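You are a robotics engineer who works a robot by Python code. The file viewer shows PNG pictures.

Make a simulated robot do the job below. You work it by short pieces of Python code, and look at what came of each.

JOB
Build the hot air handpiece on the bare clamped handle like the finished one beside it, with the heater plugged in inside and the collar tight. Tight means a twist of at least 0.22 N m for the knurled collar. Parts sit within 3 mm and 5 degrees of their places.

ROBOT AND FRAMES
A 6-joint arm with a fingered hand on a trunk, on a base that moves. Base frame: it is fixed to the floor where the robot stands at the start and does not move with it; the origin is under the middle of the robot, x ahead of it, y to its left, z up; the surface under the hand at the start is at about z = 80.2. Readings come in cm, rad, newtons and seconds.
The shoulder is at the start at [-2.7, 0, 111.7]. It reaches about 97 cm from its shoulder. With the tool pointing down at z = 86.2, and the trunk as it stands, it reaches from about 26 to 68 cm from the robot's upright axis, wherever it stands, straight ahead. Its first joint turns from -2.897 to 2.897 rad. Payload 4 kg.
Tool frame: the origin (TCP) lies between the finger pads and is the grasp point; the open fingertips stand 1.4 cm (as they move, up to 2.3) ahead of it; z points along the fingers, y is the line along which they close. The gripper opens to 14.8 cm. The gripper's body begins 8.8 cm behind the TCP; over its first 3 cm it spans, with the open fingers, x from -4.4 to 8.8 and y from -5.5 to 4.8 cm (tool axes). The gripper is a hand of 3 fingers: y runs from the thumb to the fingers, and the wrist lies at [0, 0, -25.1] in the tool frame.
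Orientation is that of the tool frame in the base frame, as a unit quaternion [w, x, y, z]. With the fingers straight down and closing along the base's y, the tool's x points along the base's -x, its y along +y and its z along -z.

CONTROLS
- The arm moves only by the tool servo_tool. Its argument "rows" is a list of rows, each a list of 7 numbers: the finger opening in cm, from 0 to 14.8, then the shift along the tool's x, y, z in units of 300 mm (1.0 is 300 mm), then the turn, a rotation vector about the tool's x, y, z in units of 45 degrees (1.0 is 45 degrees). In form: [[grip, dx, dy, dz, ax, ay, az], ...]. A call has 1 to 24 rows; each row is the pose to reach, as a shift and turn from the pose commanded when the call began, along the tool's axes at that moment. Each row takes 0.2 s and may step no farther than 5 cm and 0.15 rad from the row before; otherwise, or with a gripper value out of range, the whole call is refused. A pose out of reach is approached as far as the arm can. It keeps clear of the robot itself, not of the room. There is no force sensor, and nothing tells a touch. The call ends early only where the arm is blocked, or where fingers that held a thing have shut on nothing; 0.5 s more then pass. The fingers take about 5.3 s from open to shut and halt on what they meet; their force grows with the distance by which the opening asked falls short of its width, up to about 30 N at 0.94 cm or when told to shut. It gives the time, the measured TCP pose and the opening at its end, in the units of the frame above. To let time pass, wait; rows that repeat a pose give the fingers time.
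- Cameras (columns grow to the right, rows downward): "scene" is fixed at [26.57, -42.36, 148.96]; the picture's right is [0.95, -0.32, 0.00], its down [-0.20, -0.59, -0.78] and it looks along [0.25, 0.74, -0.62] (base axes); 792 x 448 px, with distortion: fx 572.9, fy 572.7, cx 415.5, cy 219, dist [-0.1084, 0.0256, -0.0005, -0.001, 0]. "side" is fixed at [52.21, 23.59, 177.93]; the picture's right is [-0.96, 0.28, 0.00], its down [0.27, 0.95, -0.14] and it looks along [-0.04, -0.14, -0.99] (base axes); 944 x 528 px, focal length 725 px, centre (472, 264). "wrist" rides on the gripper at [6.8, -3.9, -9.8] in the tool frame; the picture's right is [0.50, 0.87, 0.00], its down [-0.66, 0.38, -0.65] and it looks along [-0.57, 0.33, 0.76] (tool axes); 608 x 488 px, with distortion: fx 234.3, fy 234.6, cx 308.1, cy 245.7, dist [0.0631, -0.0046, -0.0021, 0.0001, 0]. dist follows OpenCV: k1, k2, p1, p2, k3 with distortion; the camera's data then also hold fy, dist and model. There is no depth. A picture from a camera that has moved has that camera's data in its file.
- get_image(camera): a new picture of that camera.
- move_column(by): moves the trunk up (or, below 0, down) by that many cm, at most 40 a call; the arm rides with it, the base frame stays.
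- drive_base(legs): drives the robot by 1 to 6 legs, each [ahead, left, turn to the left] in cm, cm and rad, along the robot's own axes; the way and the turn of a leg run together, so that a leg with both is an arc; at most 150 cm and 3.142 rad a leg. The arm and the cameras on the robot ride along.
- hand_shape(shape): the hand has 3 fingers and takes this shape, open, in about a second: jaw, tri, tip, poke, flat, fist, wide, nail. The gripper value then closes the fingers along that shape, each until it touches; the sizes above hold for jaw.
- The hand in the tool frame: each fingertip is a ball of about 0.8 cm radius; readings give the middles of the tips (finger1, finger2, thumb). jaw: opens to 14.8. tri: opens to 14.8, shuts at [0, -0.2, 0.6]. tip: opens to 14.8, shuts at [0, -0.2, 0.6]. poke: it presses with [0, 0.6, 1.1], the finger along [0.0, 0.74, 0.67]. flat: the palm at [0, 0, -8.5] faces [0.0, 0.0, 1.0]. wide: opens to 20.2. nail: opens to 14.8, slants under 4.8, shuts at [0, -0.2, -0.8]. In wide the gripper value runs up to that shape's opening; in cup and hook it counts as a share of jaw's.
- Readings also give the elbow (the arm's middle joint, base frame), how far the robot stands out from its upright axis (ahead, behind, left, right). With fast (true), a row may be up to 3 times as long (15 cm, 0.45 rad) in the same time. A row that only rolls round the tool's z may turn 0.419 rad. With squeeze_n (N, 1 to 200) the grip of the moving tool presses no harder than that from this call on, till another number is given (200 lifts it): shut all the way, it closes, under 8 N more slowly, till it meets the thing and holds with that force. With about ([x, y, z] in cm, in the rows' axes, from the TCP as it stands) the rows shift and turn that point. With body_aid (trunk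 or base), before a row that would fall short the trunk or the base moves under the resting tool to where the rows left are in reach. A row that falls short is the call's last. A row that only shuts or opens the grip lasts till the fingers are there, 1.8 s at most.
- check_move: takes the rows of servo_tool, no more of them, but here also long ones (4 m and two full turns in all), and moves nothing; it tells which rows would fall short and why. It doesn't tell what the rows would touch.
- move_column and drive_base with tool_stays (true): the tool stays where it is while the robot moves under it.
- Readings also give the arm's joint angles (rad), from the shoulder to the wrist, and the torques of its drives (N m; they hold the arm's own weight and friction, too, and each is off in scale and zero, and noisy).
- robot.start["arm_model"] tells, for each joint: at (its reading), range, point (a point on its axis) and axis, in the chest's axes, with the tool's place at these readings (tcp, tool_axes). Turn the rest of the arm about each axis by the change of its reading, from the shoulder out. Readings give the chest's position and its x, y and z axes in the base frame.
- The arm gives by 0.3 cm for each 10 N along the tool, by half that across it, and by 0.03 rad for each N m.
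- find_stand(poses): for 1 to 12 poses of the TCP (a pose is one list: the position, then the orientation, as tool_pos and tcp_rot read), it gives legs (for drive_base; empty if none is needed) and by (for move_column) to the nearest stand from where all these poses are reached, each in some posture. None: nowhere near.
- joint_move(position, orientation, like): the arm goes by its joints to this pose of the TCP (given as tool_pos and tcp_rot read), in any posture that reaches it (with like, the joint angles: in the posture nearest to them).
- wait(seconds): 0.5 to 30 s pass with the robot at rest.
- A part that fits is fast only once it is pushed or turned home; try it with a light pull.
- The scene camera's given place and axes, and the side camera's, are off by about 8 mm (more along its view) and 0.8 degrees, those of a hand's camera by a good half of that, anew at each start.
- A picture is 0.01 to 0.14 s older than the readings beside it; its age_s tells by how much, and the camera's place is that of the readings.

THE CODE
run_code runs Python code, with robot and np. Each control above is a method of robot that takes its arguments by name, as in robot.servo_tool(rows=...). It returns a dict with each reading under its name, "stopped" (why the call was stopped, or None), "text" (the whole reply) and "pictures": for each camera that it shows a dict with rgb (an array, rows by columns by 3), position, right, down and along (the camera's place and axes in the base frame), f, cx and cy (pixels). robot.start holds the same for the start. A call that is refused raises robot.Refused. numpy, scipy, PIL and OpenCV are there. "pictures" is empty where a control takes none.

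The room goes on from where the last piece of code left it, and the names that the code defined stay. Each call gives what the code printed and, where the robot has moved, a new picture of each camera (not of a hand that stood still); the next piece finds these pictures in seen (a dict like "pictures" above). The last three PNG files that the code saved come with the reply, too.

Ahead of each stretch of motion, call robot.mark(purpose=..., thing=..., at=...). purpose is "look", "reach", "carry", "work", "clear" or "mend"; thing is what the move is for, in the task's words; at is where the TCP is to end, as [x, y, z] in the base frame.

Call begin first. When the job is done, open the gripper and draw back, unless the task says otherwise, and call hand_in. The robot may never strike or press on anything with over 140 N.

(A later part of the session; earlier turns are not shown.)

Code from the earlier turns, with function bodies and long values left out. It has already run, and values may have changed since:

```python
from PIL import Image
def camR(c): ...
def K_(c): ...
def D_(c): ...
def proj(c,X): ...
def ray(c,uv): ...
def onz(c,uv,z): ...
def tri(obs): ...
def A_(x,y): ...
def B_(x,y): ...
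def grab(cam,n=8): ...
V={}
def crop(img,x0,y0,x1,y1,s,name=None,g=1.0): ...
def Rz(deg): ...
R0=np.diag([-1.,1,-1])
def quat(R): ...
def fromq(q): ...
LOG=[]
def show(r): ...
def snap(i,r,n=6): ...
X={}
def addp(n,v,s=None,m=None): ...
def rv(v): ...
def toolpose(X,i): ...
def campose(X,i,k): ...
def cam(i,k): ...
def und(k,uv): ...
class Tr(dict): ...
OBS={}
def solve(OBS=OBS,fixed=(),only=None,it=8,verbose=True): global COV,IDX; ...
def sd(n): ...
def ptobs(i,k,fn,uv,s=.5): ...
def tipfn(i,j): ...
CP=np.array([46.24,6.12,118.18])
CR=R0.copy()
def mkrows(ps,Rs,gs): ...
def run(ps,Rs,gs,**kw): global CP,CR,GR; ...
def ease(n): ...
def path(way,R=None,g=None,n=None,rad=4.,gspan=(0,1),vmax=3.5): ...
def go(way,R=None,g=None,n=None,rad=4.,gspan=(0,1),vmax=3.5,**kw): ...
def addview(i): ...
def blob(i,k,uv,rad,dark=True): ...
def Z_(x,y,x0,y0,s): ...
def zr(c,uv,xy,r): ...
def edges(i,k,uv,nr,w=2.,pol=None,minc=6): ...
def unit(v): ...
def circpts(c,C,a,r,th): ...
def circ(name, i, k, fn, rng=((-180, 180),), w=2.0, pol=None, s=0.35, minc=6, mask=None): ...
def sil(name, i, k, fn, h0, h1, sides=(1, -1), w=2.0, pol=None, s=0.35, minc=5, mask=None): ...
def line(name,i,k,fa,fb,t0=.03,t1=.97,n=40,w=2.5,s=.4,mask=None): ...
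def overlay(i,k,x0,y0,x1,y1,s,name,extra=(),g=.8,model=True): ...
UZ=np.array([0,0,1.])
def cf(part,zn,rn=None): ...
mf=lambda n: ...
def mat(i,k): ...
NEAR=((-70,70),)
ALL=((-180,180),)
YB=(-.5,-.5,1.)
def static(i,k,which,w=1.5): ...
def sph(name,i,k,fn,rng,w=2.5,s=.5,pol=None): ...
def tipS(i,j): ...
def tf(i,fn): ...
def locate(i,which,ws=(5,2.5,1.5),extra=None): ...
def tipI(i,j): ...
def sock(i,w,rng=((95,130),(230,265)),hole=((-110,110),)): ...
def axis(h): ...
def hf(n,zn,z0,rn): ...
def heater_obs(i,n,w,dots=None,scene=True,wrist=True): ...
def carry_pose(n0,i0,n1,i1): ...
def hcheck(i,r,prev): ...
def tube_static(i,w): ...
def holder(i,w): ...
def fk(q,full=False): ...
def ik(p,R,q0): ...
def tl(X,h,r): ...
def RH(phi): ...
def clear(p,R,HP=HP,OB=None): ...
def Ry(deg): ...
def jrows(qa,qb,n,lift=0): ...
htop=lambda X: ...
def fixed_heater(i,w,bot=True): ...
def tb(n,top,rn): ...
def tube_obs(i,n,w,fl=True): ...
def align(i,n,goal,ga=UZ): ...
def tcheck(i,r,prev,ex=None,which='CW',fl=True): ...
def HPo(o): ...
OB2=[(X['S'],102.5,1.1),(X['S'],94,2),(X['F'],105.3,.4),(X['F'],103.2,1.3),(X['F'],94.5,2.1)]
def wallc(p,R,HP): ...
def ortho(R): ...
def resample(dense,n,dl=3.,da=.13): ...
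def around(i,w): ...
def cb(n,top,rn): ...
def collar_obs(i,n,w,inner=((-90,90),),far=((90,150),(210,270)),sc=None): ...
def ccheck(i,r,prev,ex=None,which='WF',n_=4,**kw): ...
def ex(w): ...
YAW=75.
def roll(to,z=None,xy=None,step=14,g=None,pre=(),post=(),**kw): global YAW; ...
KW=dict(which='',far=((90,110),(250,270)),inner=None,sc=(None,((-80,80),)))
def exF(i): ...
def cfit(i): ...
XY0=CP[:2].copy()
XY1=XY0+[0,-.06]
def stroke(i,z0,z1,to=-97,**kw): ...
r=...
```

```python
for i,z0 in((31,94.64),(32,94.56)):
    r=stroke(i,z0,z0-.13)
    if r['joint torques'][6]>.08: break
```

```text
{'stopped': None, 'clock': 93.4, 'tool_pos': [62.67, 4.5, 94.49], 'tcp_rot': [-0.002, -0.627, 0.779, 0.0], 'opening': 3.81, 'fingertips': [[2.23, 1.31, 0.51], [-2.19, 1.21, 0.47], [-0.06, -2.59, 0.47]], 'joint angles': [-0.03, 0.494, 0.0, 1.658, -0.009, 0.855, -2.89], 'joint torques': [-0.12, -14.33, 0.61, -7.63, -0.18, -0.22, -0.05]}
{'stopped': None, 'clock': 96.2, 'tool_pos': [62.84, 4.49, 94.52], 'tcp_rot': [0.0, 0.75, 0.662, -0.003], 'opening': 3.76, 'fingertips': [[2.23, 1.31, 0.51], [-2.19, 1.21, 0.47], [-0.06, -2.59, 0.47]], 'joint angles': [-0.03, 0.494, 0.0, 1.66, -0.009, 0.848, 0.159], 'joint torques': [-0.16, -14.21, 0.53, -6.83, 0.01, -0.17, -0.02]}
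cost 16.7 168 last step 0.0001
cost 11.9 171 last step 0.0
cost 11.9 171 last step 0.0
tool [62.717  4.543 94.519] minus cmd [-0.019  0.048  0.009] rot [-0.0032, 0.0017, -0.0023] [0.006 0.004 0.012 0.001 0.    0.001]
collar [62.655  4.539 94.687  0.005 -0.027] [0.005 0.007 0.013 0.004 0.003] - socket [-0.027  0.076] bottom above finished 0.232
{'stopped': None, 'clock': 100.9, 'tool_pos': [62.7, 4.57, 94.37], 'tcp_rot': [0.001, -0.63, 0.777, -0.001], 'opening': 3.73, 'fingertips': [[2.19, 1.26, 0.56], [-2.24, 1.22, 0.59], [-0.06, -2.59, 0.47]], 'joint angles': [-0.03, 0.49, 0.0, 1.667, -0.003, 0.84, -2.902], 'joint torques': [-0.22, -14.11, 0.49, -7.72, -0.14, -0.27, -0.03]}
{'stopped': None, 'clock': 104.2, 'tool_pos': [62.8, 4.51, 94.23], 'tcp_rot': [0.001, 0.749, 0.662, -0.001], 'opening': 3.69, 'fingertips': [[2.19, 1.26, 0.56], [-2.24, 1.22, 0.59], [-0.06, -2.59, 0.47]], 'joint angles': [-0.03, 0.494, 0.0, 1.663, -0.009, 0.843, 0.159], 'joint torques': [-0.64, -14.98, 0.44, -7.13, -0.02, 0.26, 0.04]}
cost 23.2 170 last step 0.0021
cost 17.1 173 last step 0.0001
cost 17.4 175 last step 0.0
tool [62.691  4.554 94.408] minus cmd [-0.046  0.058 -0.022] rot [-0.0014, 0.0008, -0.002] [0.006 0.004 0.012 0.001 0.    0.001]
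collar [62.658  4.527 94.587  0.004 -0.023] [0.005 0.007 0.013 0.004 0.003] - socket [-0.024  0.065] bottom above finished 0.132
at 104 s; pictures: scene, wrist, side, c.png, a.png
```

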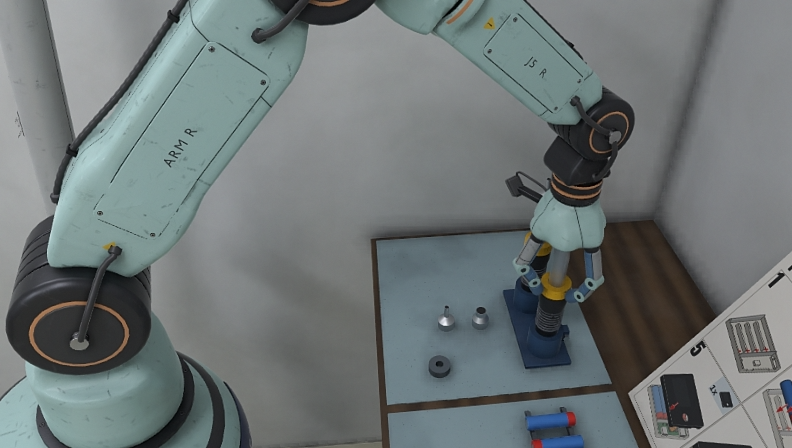

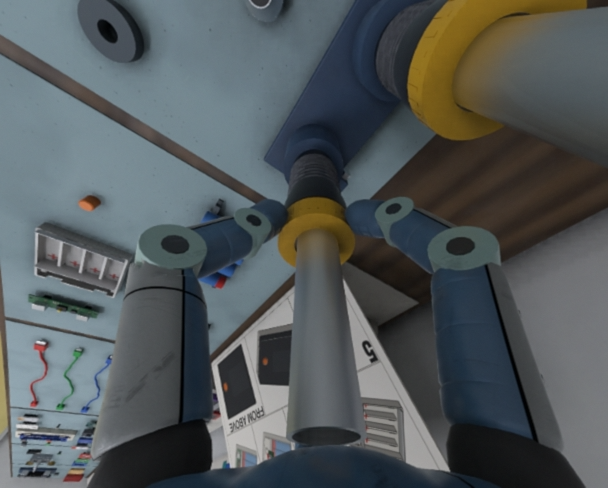

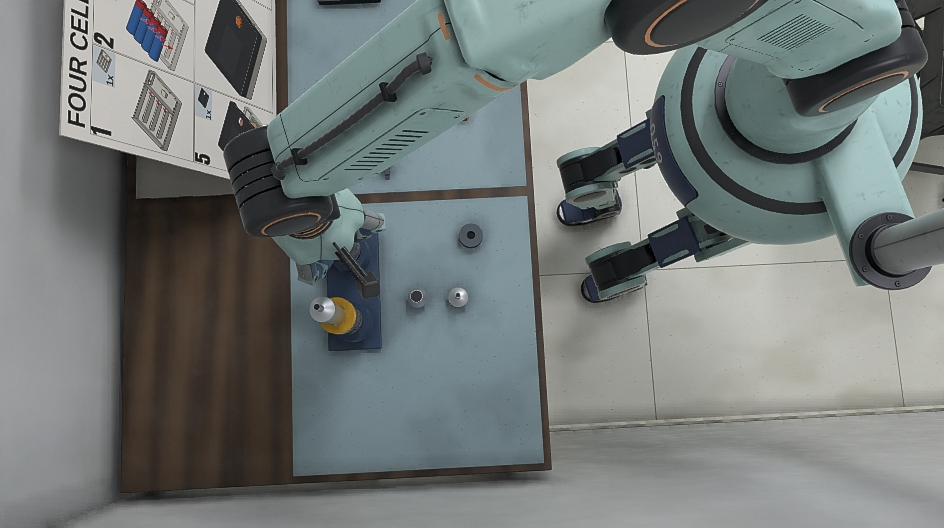

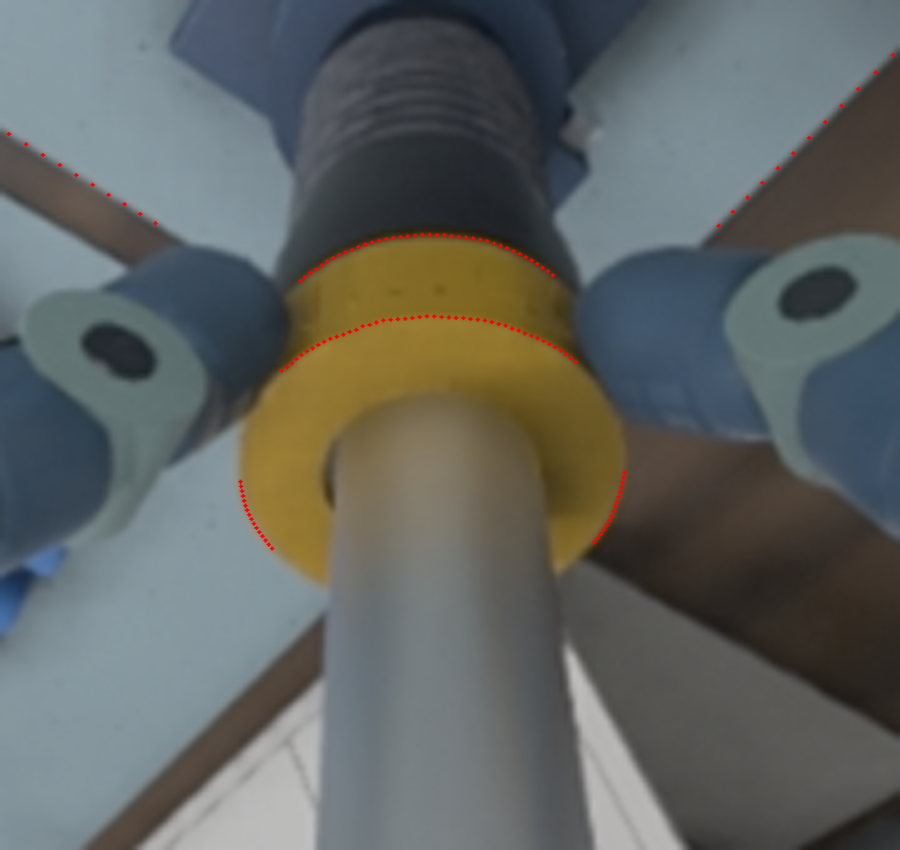

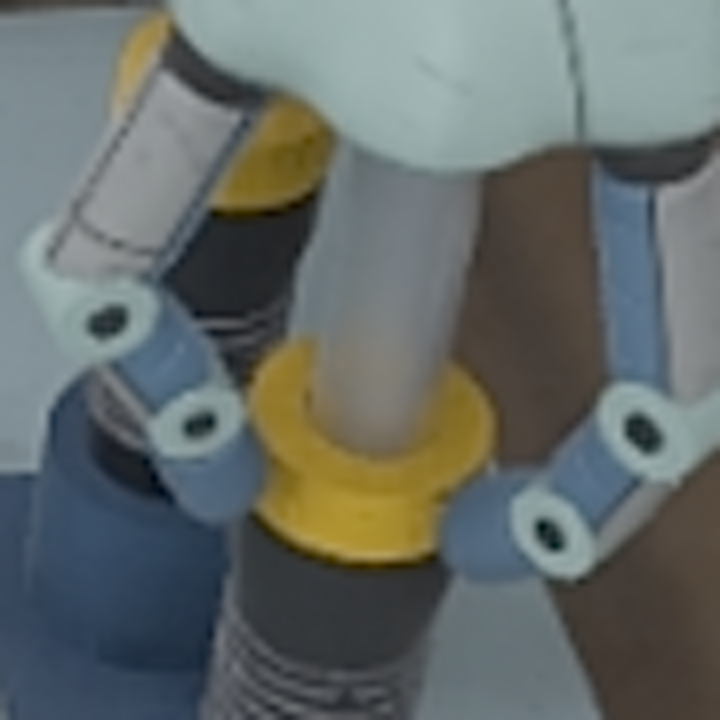

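```python
robot.mark(purpose='work',thing='collar',at=[XY0[0],XY0[1],94.48])
r=roll(78,z=94.48,xy=XY0,step=21,pre=(5.3,),post=(0,))
snap(33,r,4);addview(33);last=33
for i,to in((34,20),(35,-38),(36,-97)):
    robot.mark(purpose='work',thing='collar',at=[XY0[0],XY0[1],CP[2]-.035])
    r=roll(to,z=CP[2]-.035,xy=CP[:2]+[0,-.02],step=13);snap(i,r,4);addview(i);last=i
    if r['joint torques'][6]>.08: break
Image.fromarray(np.vstack([crop(V[i]['wrist']['img'],250,190,390,240,7,None,.8) for i in range(33,last+1)])).save('c.png')
```

```text
{'stopped': None, 'clock': 108.6, 'tool_pos': [62.7, 4.54, 94.48], 'tcp_rot': [0.0, -0.63, 0.776, 0.0], 'opening': 3.49, 'fingertips': [[2.35, 1.35, 0.5], [-2.07, 1.26, 0.59], [0.02, -2.53, 0.61]], 'joint angles': [-0.03, 0.492, 0.0, 1.663, -0.005, 0.845, -2.901], 'joint torques': [-0.2, -14.25, 0.39, -6.99, -0.18, -0.17, 0.03]}
{'stopped': None, 'clock': 110.3, 'tool_pos': [62.78, 4.5, 94.53], 'tcp_rot': [0.001, -0.175, 0.984, -0.001], 'opening': 3.46, 'fingertips': [[2.33, 1.17, 0.58], [-2.07, 1.26, 0.59], [0.02, -2.53, 0.61]], 'joint angles': [-0.03, 0.49, 0.0, 1.665, -0.007, 0.841, -1.888], 'joint torques': [0.41, -13.44, 0.53, -5.27, -0.09, 0.89, 0.13]}
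at 110 s; pictures: scene, wrist, side, c.png
```

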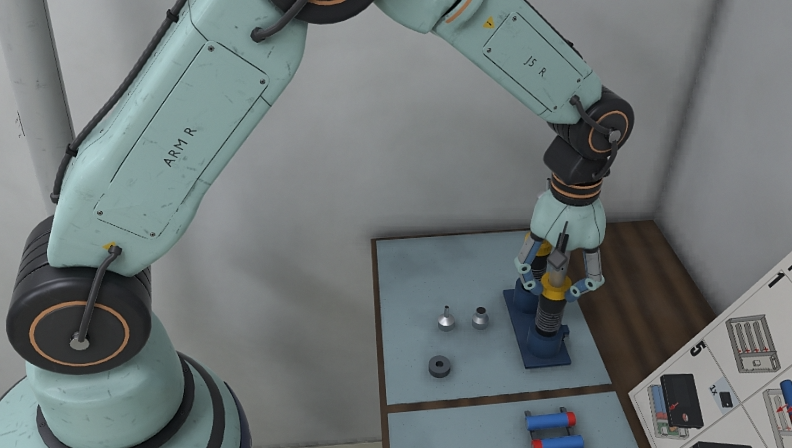

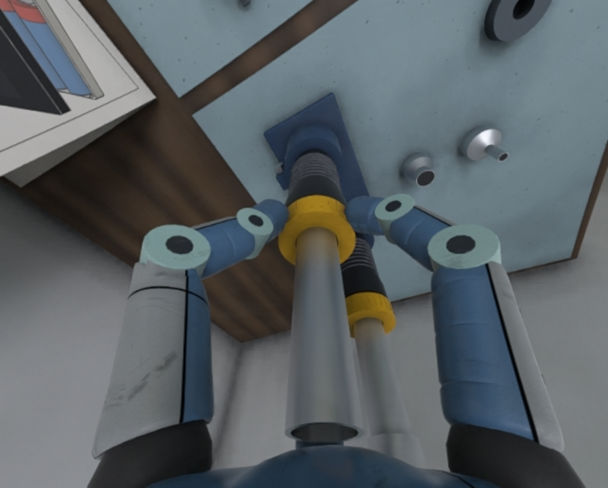

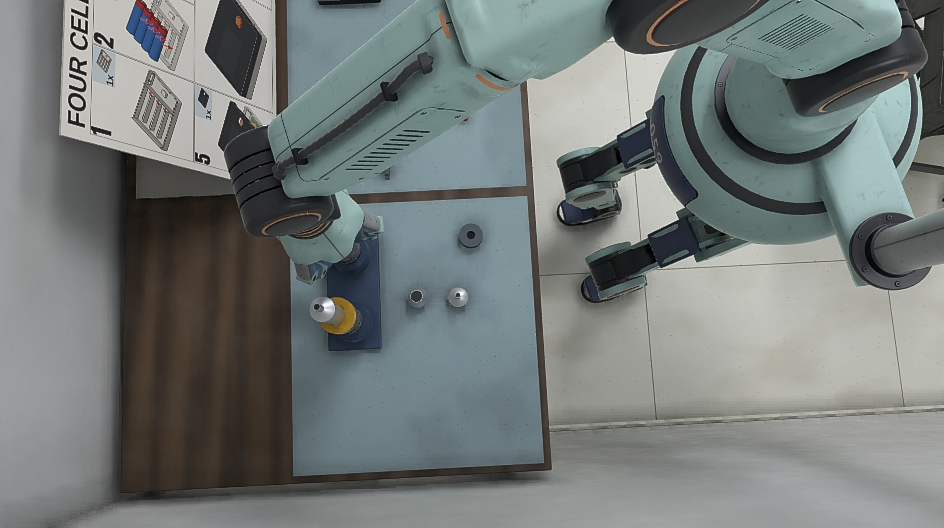

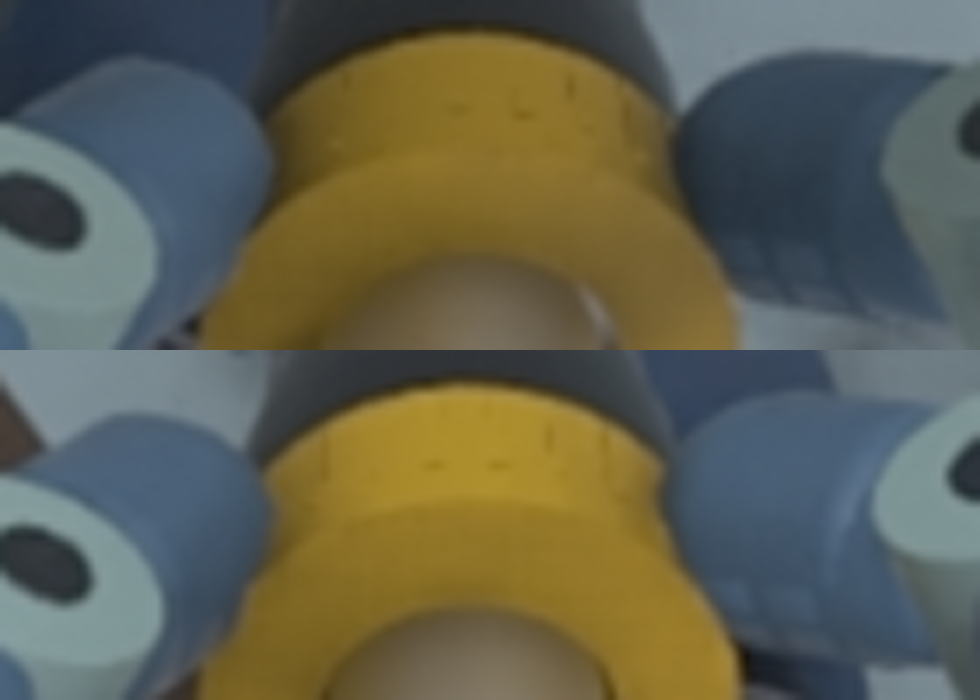

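```python
print('zero of joint 7',np.mean([l['joint torques'][6] for l in LOG[:24]]),np.std([l['joint torques'][6] for l in LOG[:24]]))
robot.mark(purpose='work',thing='collar',at=list(CP))
r=roll(YAW-18,xy=CP[:2]+[.03,.01],step=7,squeeze_n=22);snap(35,r,4);addview(35)
Image.fromarray(np.vstack([crop(V[i]['wrist']['img'],250,190,390,240,7,None,.8) for i in range(33,36)])).save('c.png')
```

```text
zero of joint 7 -0.030416666666666665 0.02820744090168802
{'stopped': None, 'clock': 111.5, 'tool_pos': [62.87, 4.42, 94.38], 'tcp_rot': [-0.001, -0.023, 1.0, -0.002], 'opening': 3.43, 'fingertips': [[2.41, 0.99, 0.62], [-1.95, 1.37, 0.6], [0.0, -2.44, 0.54]], 'joint angles': [-0.03, 0.496, 0.0, 1.658, -0.01, 0.848, -1.58], 'joint torques': [-0.2, -13.68, 0.44, -5.7, 0.45, 0.91, 0.4]}
at 112 s; pictures: scene, wrist, side, c.png
```

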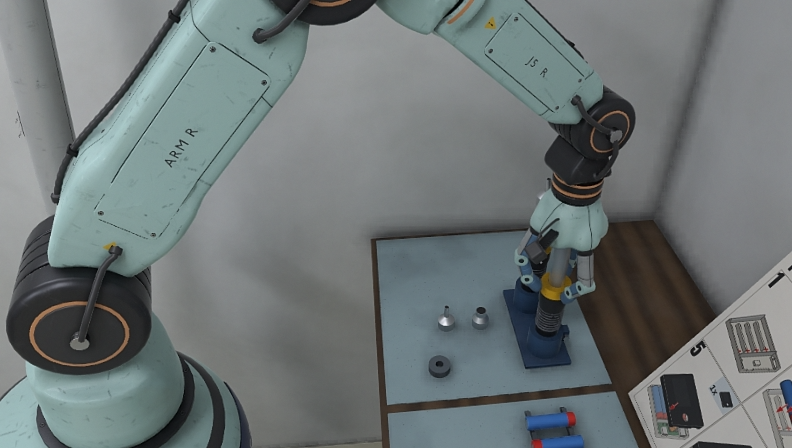

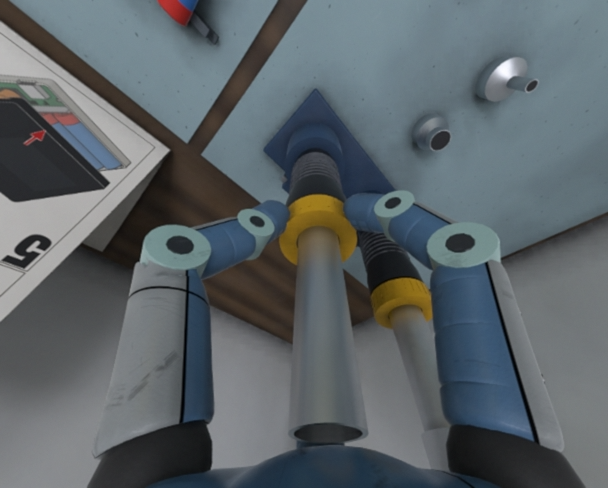

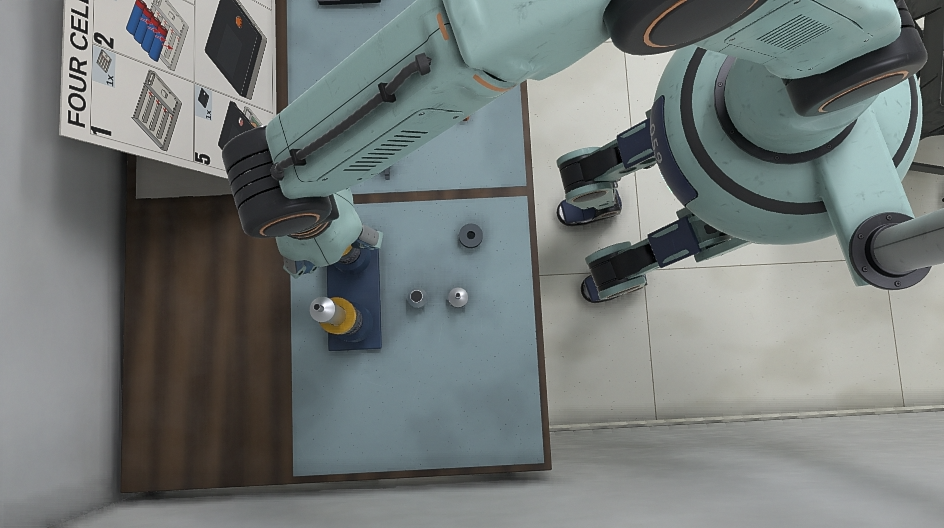

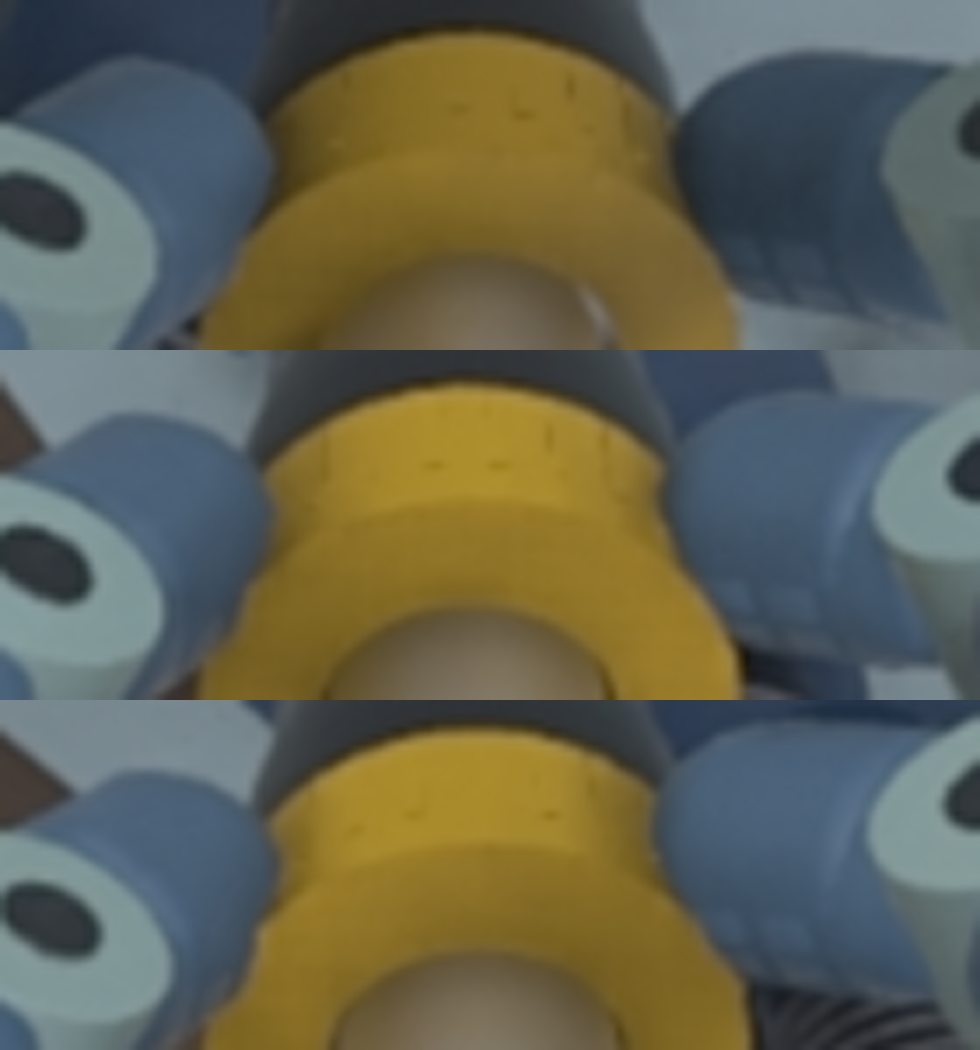

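```python
for k in list(OBS):
    if 22<=k[1]<=33: del OBS[k]
addp('Sc0',[93.0],1.);addp('Sc1',[94.5],1.);addp('Cr',[2.04],.3)
for i in(34,35):
    locate(i,'NWf')
    for w in(3,1.5):
        for pt,a,b in(('S','Sc0','Sc1'),('F','Fc0','Fc1')):
            circ(a,i,'wrist',cf(pt,a,'Cr'),((-42,42),),w,YB)
            circ(b,i,'wrist',cf(pt,b,'Cr'),((90,120),(240,270)),w,YB)
        circ('Sc0',i,'scene',cf('S','Sc0','Cr'),((-40,30),),1.5,YB);circ('Fc0',0,'scene',cf('F','Fc0','Cr'),((-40,30),),1.5,YB)
        solve(only=['Sc0','Sc1','Fc0','Fc1','Cr'],it=2,verbose=False)
solve(it=3)
for n in('Sc0','Fc0','Sc1','Fc1','Cr','Cout','S','F','N','Ntip','Ncone','Ftip','Fcone','zm','tI'):print(n,X[n],sd(n))
for k,f in OBS.items():
    if k[3] in('Sc0','Sc1','Fc0','Fc1'): e=f(X)[0];print(k,len(e),e.mean().round(2),e.std().round(2))
overlay(35,'wrist',260,170,450,350,5,'c.png',model=False)
```

```text
cost 25.0 238 last step 0.0002
cost 19.0 237 last step 0.0
cost 16.9 237 last step 0.0
tool [62.65   4.427 94.481] minus cmd [-0.086 -0.109  0.036] rot [-0.0014, -0.004, 0.0024] [0.008 0.008 0.005 0.    0.    0.   ]
cost 42.4 243 last step 0.0001
cost 19.7 236 last step 0.0
cost 17.8 235 last step 0.0
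tool [62.746  4.429 94.44 ] minus cmd [-0.02  -0.117 -0.005] rot [-0.0035, 0.0002, 0.0091] [0.009 0.006 0.005 0.    0.001 0.   ]
cost 1010.3 6540 last step 0.0003
Sc0 [92.983] [0.033]
Fc0 [93.008] [0.031]
Sc1 [94.553] [0.034]
Fc1 [94.545  2.2  ] [0.031 1.   ]
Cr [2.038] [0.006]
Cout [2.034] [0.004]
S [62.692  4.465] [0.029 0.025]
F [64.78  13.207] [0.03  0.027]
N [50.67  13.809] [0.032 0.028]
Ntip [84.461  0.264] [0.034 0.002]
Ncone [81.64   1.301] [0.036 0.003]
Ftip [105.233   0.28 ] [0.034 1.   ]
Fcone [102.426   1.35 ] [0.032 1.   ]
zm [80.221] [0.037]
tI [62.703  4.482 93.972  0.001  0.003] [0.034 0.032 0.031 0.003 0.003]
('c', 0, 'scene', 'Fc0') 13 -0.07 0.05
('c', 0, 'scene', 'Fc1') 16 -0.01 0.11
('c', 0, 'side', 'Fc0') 33 0.3 0.34
('c', 0, 'side', 'Fc1') 20 0.27 0.19
('c', 0, 'wrist', 'Fc0') 17 0.11 0.07
('c', 0, 'wrist', 'Fc1') 10 0.14 0.1
('c', 1, 'wrist', 'Fc0') 20 0.09 0.18
('c', 1, 'wrist', 'Fc1') 12 0.16 0.15
('c', 2, 'wrist', 'Fc0') 28 -0.11 0.24
('c', 2, 'wrist', 'Fc1') 11 -0.2 0.17
('c', 14, 'wrist', 'Fc0') 23 0.01 0.08
('c', 14, 'wrist', 'Fc1') 18 0.13 0.04
('c', 34, 'wrist', 'Fc0') 27 -0.05 0.24
('c', 34, 'wrist', 'Fc1') 10 -0.09 0.05
('c', 34, 'wrist', 'Sc0') 40 0.02 0.05
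('c', 34, 'wrist', 'Sc1') 32 0.08 0.05
('c', 34, 'scene', 'Sc0') 14 -0.02 0.06
('c', 35, 'wrist', 'Fc0') 28 0.02 0.1
('c', 35, 'wrist', 'Fc1') 11 -0.01 0.05
('c', 35, 'wrist', 'Sc0') 40 -0.03 0.05
('c', 35, 'wrist', 'Sc1') 32 -0.07 0.13
('c', 35, 'scene', 'Sc0') 14 0.0 0.03
at 112 s; pictures: c.png
```

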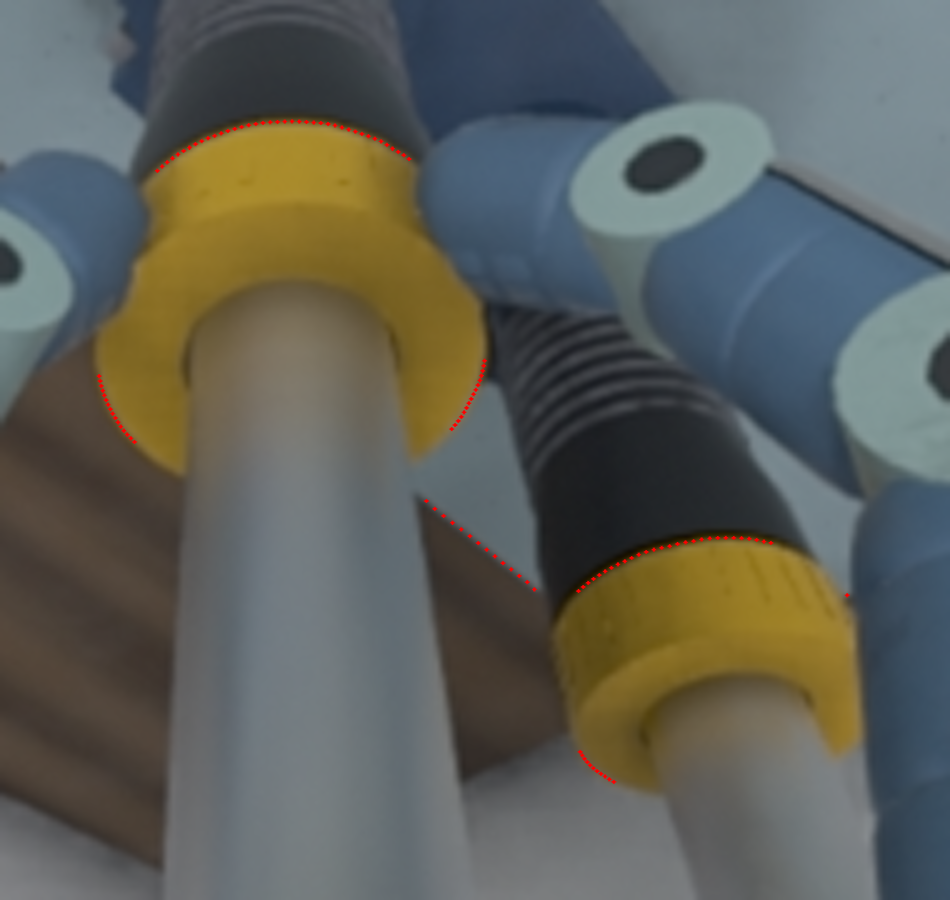

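```python
R14=Rz(14)@R0;N_=X['N']+[.1,.08]
robot.mark(purpose='clear',thing='collar',at=[CP[0],CP[1],105.5])
r=run([CP],[CR],[5.0])
ps,_,gs=path([[CP[0],CP[1],107.5],np.r_[N_+[2,-2.5],106.5],np.r_[N_,98],np.r_[N_,87.5]],R=R14,g=4.3,n=20,rad=3.5,gspan=(.5,.8))
y0=YAW;Rs=[Rz(y0+(14-y0)*float(np.clip((i-6)/7,0,1)))@R0 for i in range(len(ps))]
cl=[round(float(clear(p,R,HPo(4.8)[2:],OB2)),1) for p,R in zip(ps,Rs)];print(cl);print(np.array(ps)[5:12])
assert min(cl[2:])>1
robot.mark(purpose='reach',thing='nozzle',at=list(ps[-1]))
r=run(ps,Rs,gs);YAW=14
snap(36,r);addview(36)
locate(36,'NW',extra=lambda w:holder(36,w));print(X['N'])
overlay(36,'wrist',200,120,430,330,4,'c.png',extra=[(np.r_[X['N'],80.22],UZ,1.3)])
crop(V[36]['scene']['img'],495,170,595,310,7,'a.png',.7);
```

```text
{'stopped': None, 'clock': 113.1, 'tool_pos': [62.75, 4.54, 94.37], 'tcp_rot': [0.001, -0.019, 1.0, -0.001], 'opening': 5.06, 'fingertips': [[2.9, 1.59, 0.58], [-2.88, 1.73, 0.56], [-0.05, -3.24, 0.7]], 'joint angles': [-0.03, 0.494, 0.0, 1.662, -0.009, 0.846, -1.573], 'joint torques': [-0.18, -13.72, 0.59, -6.7, -0.13, -0.07, -0.05]}
[0.3, 0.6, 1.2, 1.2, 1.2, 1.2, 2.6, 3.6, 3.6, 5.2, 6.7, 7.2, 7.6, 8.2, 8.1, 7.5, 7.5, 7.0, 6.2, 6.0]
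[[ 62.767   4.545 103.211]
 [ 62.409   4.79  105.988]
 [ 60.226   6.285 107.226]
 [ 57.556   8.112 106.979]
 [ 54.834   9.986 106.628]
 [ 52.65   11.686 104.908]
 [ 51.71   12.713 101.996]]
{'stopped': None, 'clock': 117.4, 'tool_pos': [50.72, 14.02, 87.46], 'tcp_rot': [-0.001, -0.124, 0.992, -0.001], 'opening': 4.11, 'fingertips': [[2.54, 1.36, 0.62], [-2.47, 1.5, 0.55], [-0.03, -2.99, 0.62]], 'joint angles': [-0.26, 0.431, 0.0, 2.08, -0.079, 0.496, -1.494], 'joint torques': [-0.2, -12.02, 0.49, -4.42, -0.1, -0.09, -0.06]}
cost 70.8 233 last step 0.0002
cost 52.7 223 last step 0.0
cost 48.5 221 last step 0.0
tool [50.69  13.823 87.54 ] minus cmd [-0.08  -0.066  0.04 ] rot [-0.0018, 0.0011, 0.0031] [0.005 0.005 0.005 0.    0.    0.   ]
[50.67  13.809]
at 117 s; pictures: scene, wrist, side, c.png, a.png
```

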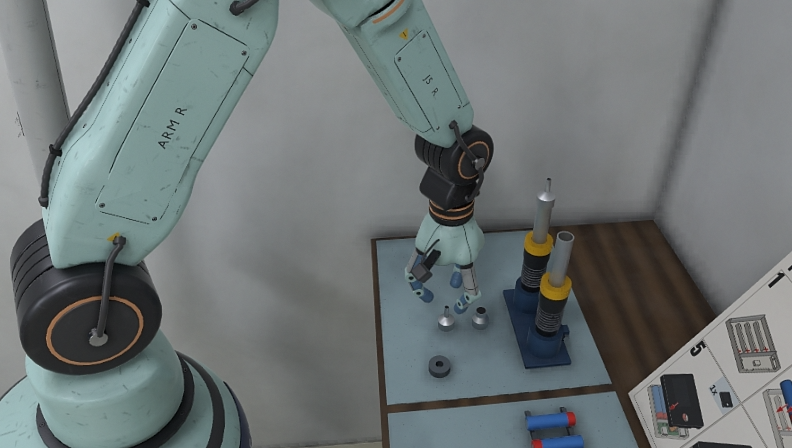

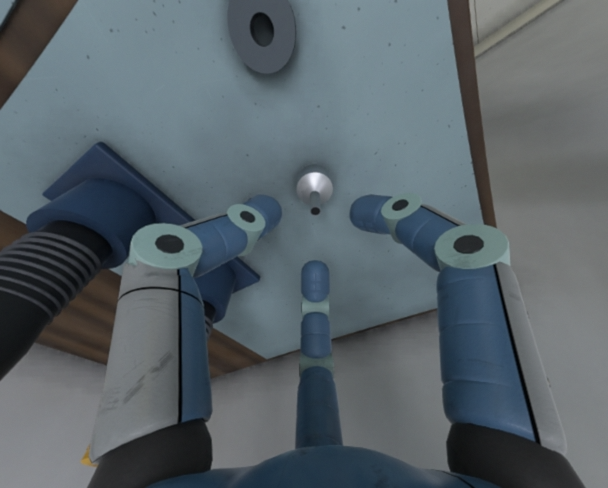

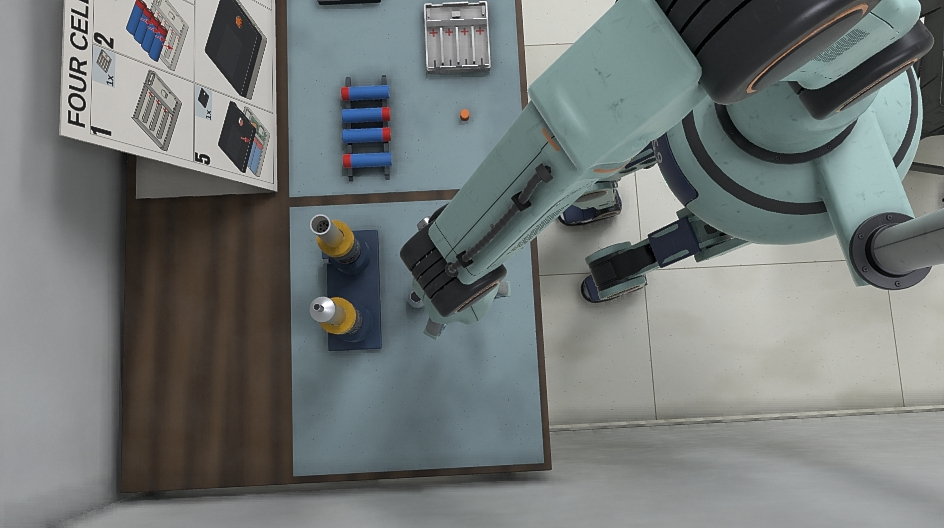

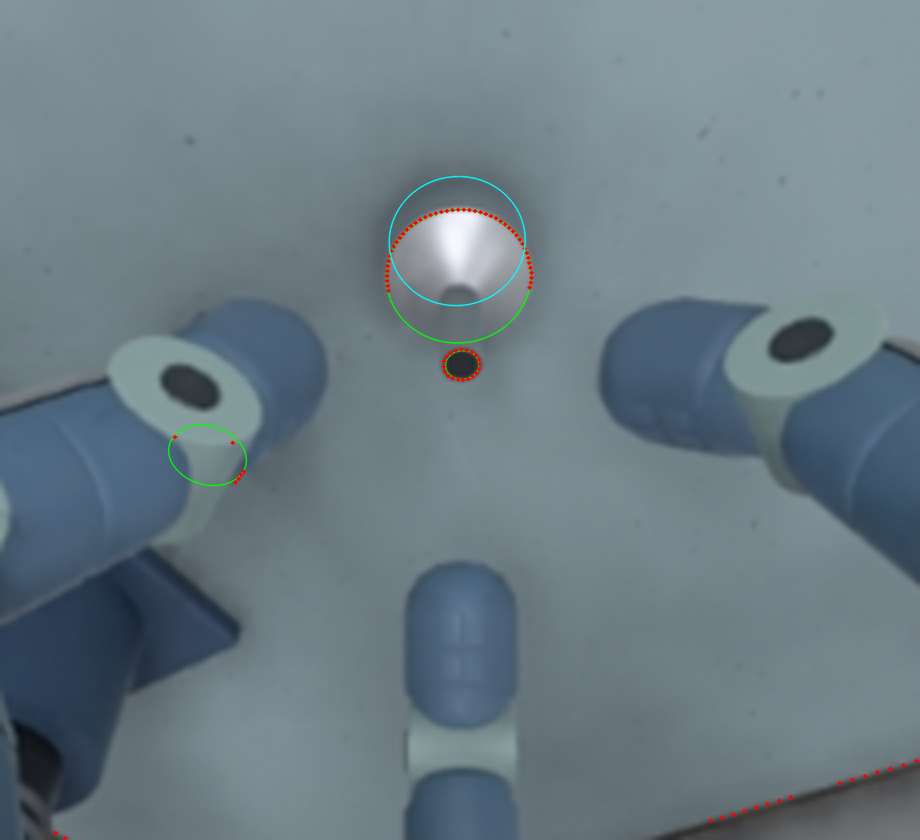

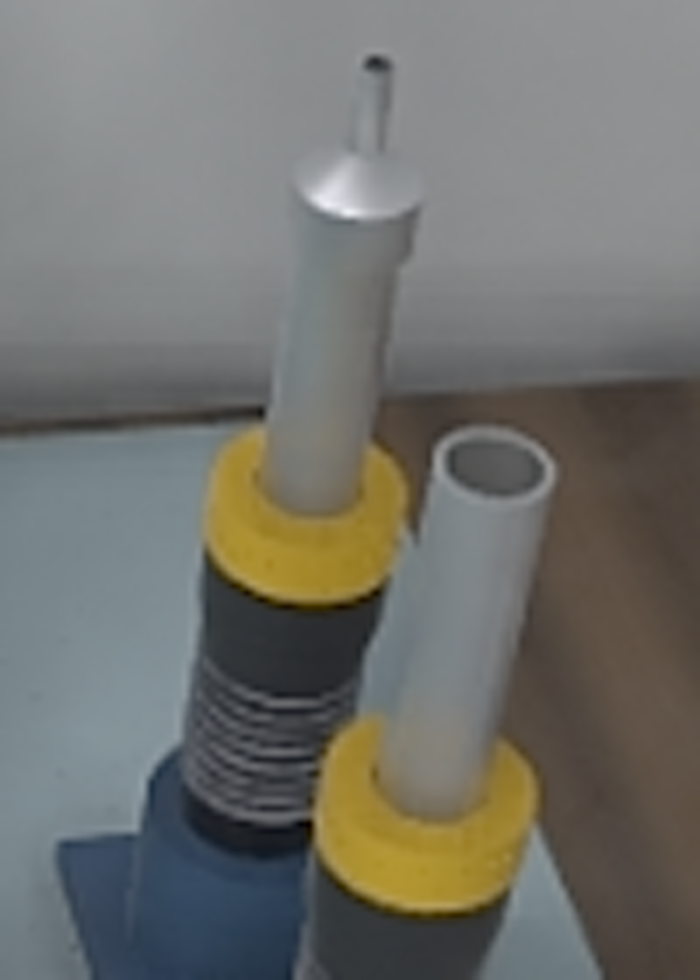

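```python
OBS.pop(('c',36,'wrist','Wtip'),None)
addp('tJ',X['tI'].copy(),np.array([.05,.05,.05,.002,.002]),m=np.r_[X['S'],X['Stop'][0],0,0])
for k in('scene','side'): circ('Tin',36,k,tb('tJ',1,'Tin'),ALL,1.5,1)
circ('Tout',36,'side',tb('tJ',1,'Tout'),ALL,1.5,-1)
solve(it=2);TT=tb('tJ',1,'Tin')(X)[0];print(TT,X['Ntip'],X['Ncone'])
p,R=toolpose(X,36);tgt=CP+np.r_[X['N'],81.70]-p
robot.mark(purpose='reach',thing='nozzle',at=list(tgt))
ps,Rs,gs=path([tgt],g=3.9,n=7)
r=run(ps+[tgt,tgt],Rs+[CR,CR],gs+[3.9,0],squeeze_n=12)
snap(37,r,4);addview(37)
locate(37,'',extra=lambda w:holder(37,w))
overlay(37,'wrist',240,170,400,330,6,'c.png',extra=[(np.r_[X['N'],80.22],UZ,1.3),cf('N','Ncone')(X),cf('N','Ntip')(X)])
```

```text
cost 1066.4 6880 last step 0.0056
[ 62.734   4.503 102.401] [84.467  0.267] [81.646  1.301]
{'stopped': None, 'clock': 120.4, 'tool_pos': [50.75, 13.86, 81.74], 'tcp_rot': [-0.001, -0.124, 0.992, -0.001], 'opening': 2.13, 'fingertips': [[1.69, 1.02, 0.52], [-1.63, 0.8, 0.43], [-0.03, -1.76, 0.55]], 'joint angles': [-0.253, 0.571, 0.0, 2.072, -0.103, 0.368, -1.47], 'joint torques': [-0.2, -11.41, 0.46, -3.98, -0.01, -0.15, -0.04]}
cost 7.9 143 last step 0.0001
cost 8.7 145 last step 0.0
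cost 8.7 145 last step 0.0
tool [50.675 13.773 81.732] minus cmd [-0.067 -0.09   0.068] rot [-0.003, 0.0006, 0.0031] [0.005 0.005 0.005 0.001 0.    0.   ]
at 120 s; pictures: scene, wrist, side, c.png
```

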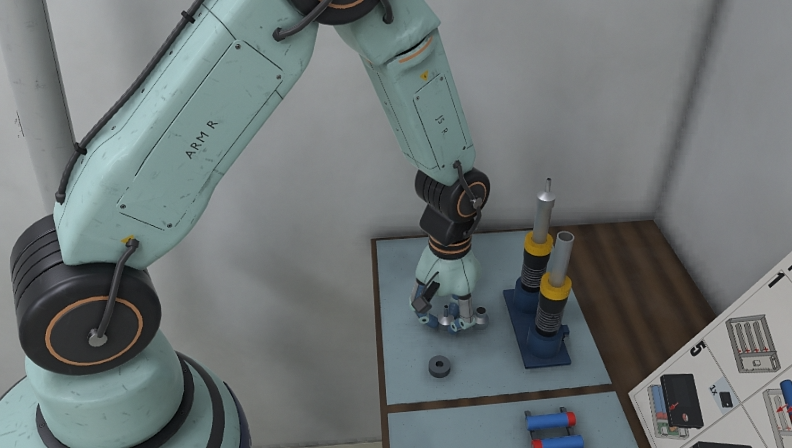

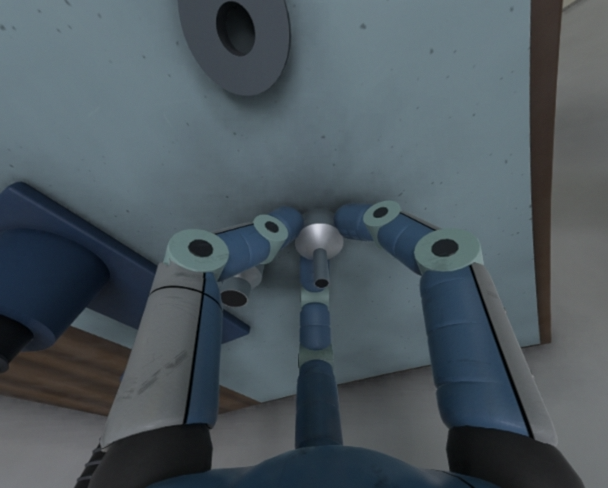

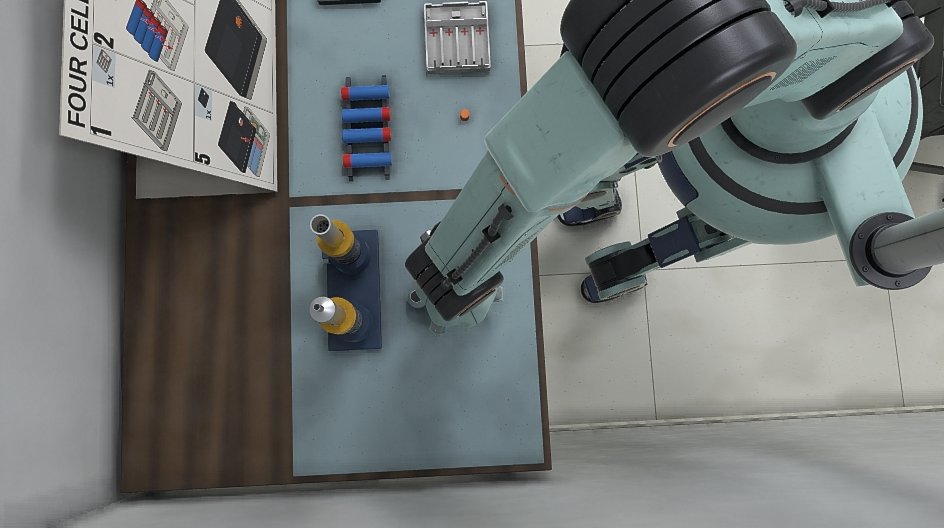

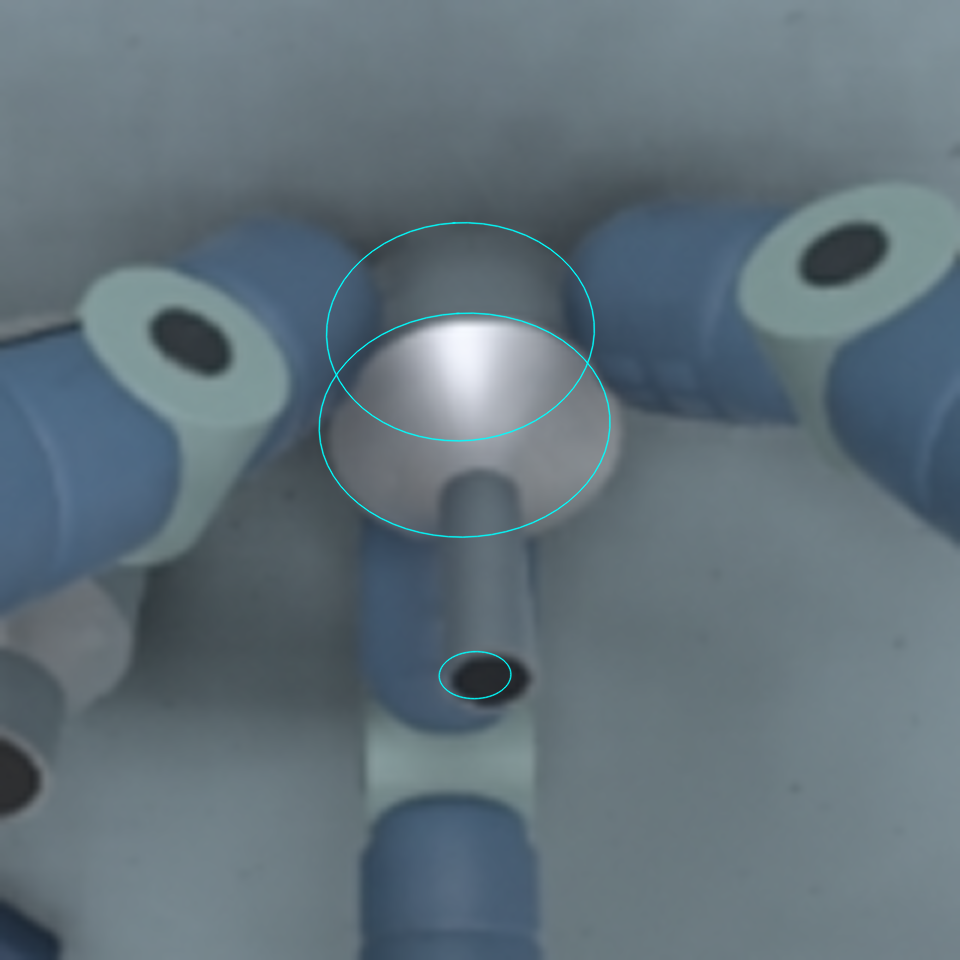

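```python
tgt=np.r_[TT[:2]+[.11,.04],104.55]
ps,Rs,gs=path([CP+[0,0,8],[53.5,10.5,106],np.r_[tgt[:2],108.5],tgt],R=R0,n=19,rad=5)
Rs=[Rz(14-14*float(np.clip((i-5)/8,0,1)))@R0 for i in range(len(ps))]
cl=[round(float(clear(p,R,HPo(2.2)+[([0,0,.7],1.3)],OB2)),1) for p,R in zip(ps,Rs)];print(cl)
assert min(cl[4:15])>2
robot.mark(purpose='carry',thing='nozzle',at=list(tgt))
r=run(ps,Rs,gs)
snap(38,r);addview(38)
def colS(i,w):
    circ('Sc0',i,'wrist',cf('S','Sc0','Cr'),NEAR,w,YB);circ('Sc1',i,'wrist',cf('S','Sc1','Cr'),((90,120),(240,270)),w,YB)
locate(38,'W',extra=lambda w:colS(38,w))
def nb(n,zn): 
    def fn(X):
        h=X[n];a=axis(h);return h[:3]+a*((X[zn][0]-X['zm'][0]) if zn else 0),a,X[zn or 'Ncone'][1]
    return fn
def noz_obs(i,n,w):
    for k in('wrist','scene'):
        circ('ntip',i,k,nb(n,'Ntip'),ALL,min(w,3 if k=='wrist' else 1.5),1);circ('ncone',i,k,nb(n,'Ncone'),((-40,40),),min(w,3 if k=='wrist' else 1.5),-1)
    circ('ncone2',i,'wrist',nb(n,'Ncone'),((85,150),(210,275)),w,None)
p,R=toolpose(X,37);addp('n37',np.r_[X['N']+[-.05,.06],80.25,0,0]);carry_pose('n37',37,'n38',38);print(X['n38'])
for w in(3,2,1.5): noz_obs(38,'n38',w);solve(only=['n38'],it=3,verbose=False)
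h=X['n38'];p,R=toolpose(X,38);print(h,sd('n38'),'skirt - tube top',h[:3]-TT,'in hand',R.T@(h[:3]-p))
overlay(38,'wrist',260,130,380,300,6,'c.png',extra=[nb('n38',None)(X),tb('tJ',1,'Tout')(X)])
overlay(38,'scene',540,195,600,265,12,'a.png',extra=[nb('n38',None)(X),tb('tJ',1,'Tout')(X)])
crop(V[38]['wrist']['img'],280,180,360,295,9,'b.png',.8);
```

```text
[-0.3, 0.5, 1.7, 3.4, 5.6, 6.9, 6.6, 6.6, 6.0, 5.8, 5.7, 5.5, 4.8, 3.7, 3.2, 2.3, 1.1, 0.3, 0.0]
{'stopped': None, 'clock': 124.7, 'tool_pos': [62.76, 4.54, 104.54], 'tcp_rot': [0.0, 0.0, 1.0, -0.002], 'opening': 2.0, 'fingertips': [[1.69, 1.02, 0.52], [-1.57, 0.97, 0.53], [0.02, -1.56, 0.54]], 'joint angles': [-0.03, 0.365, 0.0, 1.559, -0.007, 1.077, -1.538], 'joint torques': [-0.08, -13.01, 0.44, -8.11, -0.15, -0.05, -0.03]}
cost 12.7 241 last step 0.0
cost 13.0 244 last step 0.0
cost 13.0 245 last step 0.0
tool [ 62.705   4.443 104.52 ] minus cmd [-0.139 -0.1   -0.03 ] rot [-0.002, 0.0005, -0.0006] [0.011 0.007 0.013 0.    0.001 0.   ]
[ 62.662   4.546 103.038  -0.001  -0.001]
[ 62.71    4.641 103.04   -0.018  -0.006] [0.011 0.008 0.013 0.002 0.002] skirt - tube top [-0.024  0.138  0.64 ] in hand [-0.006  0.2    1.479]
at 125 s; pictures: scene, wrist, side, c.png, a.png, b.png
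```

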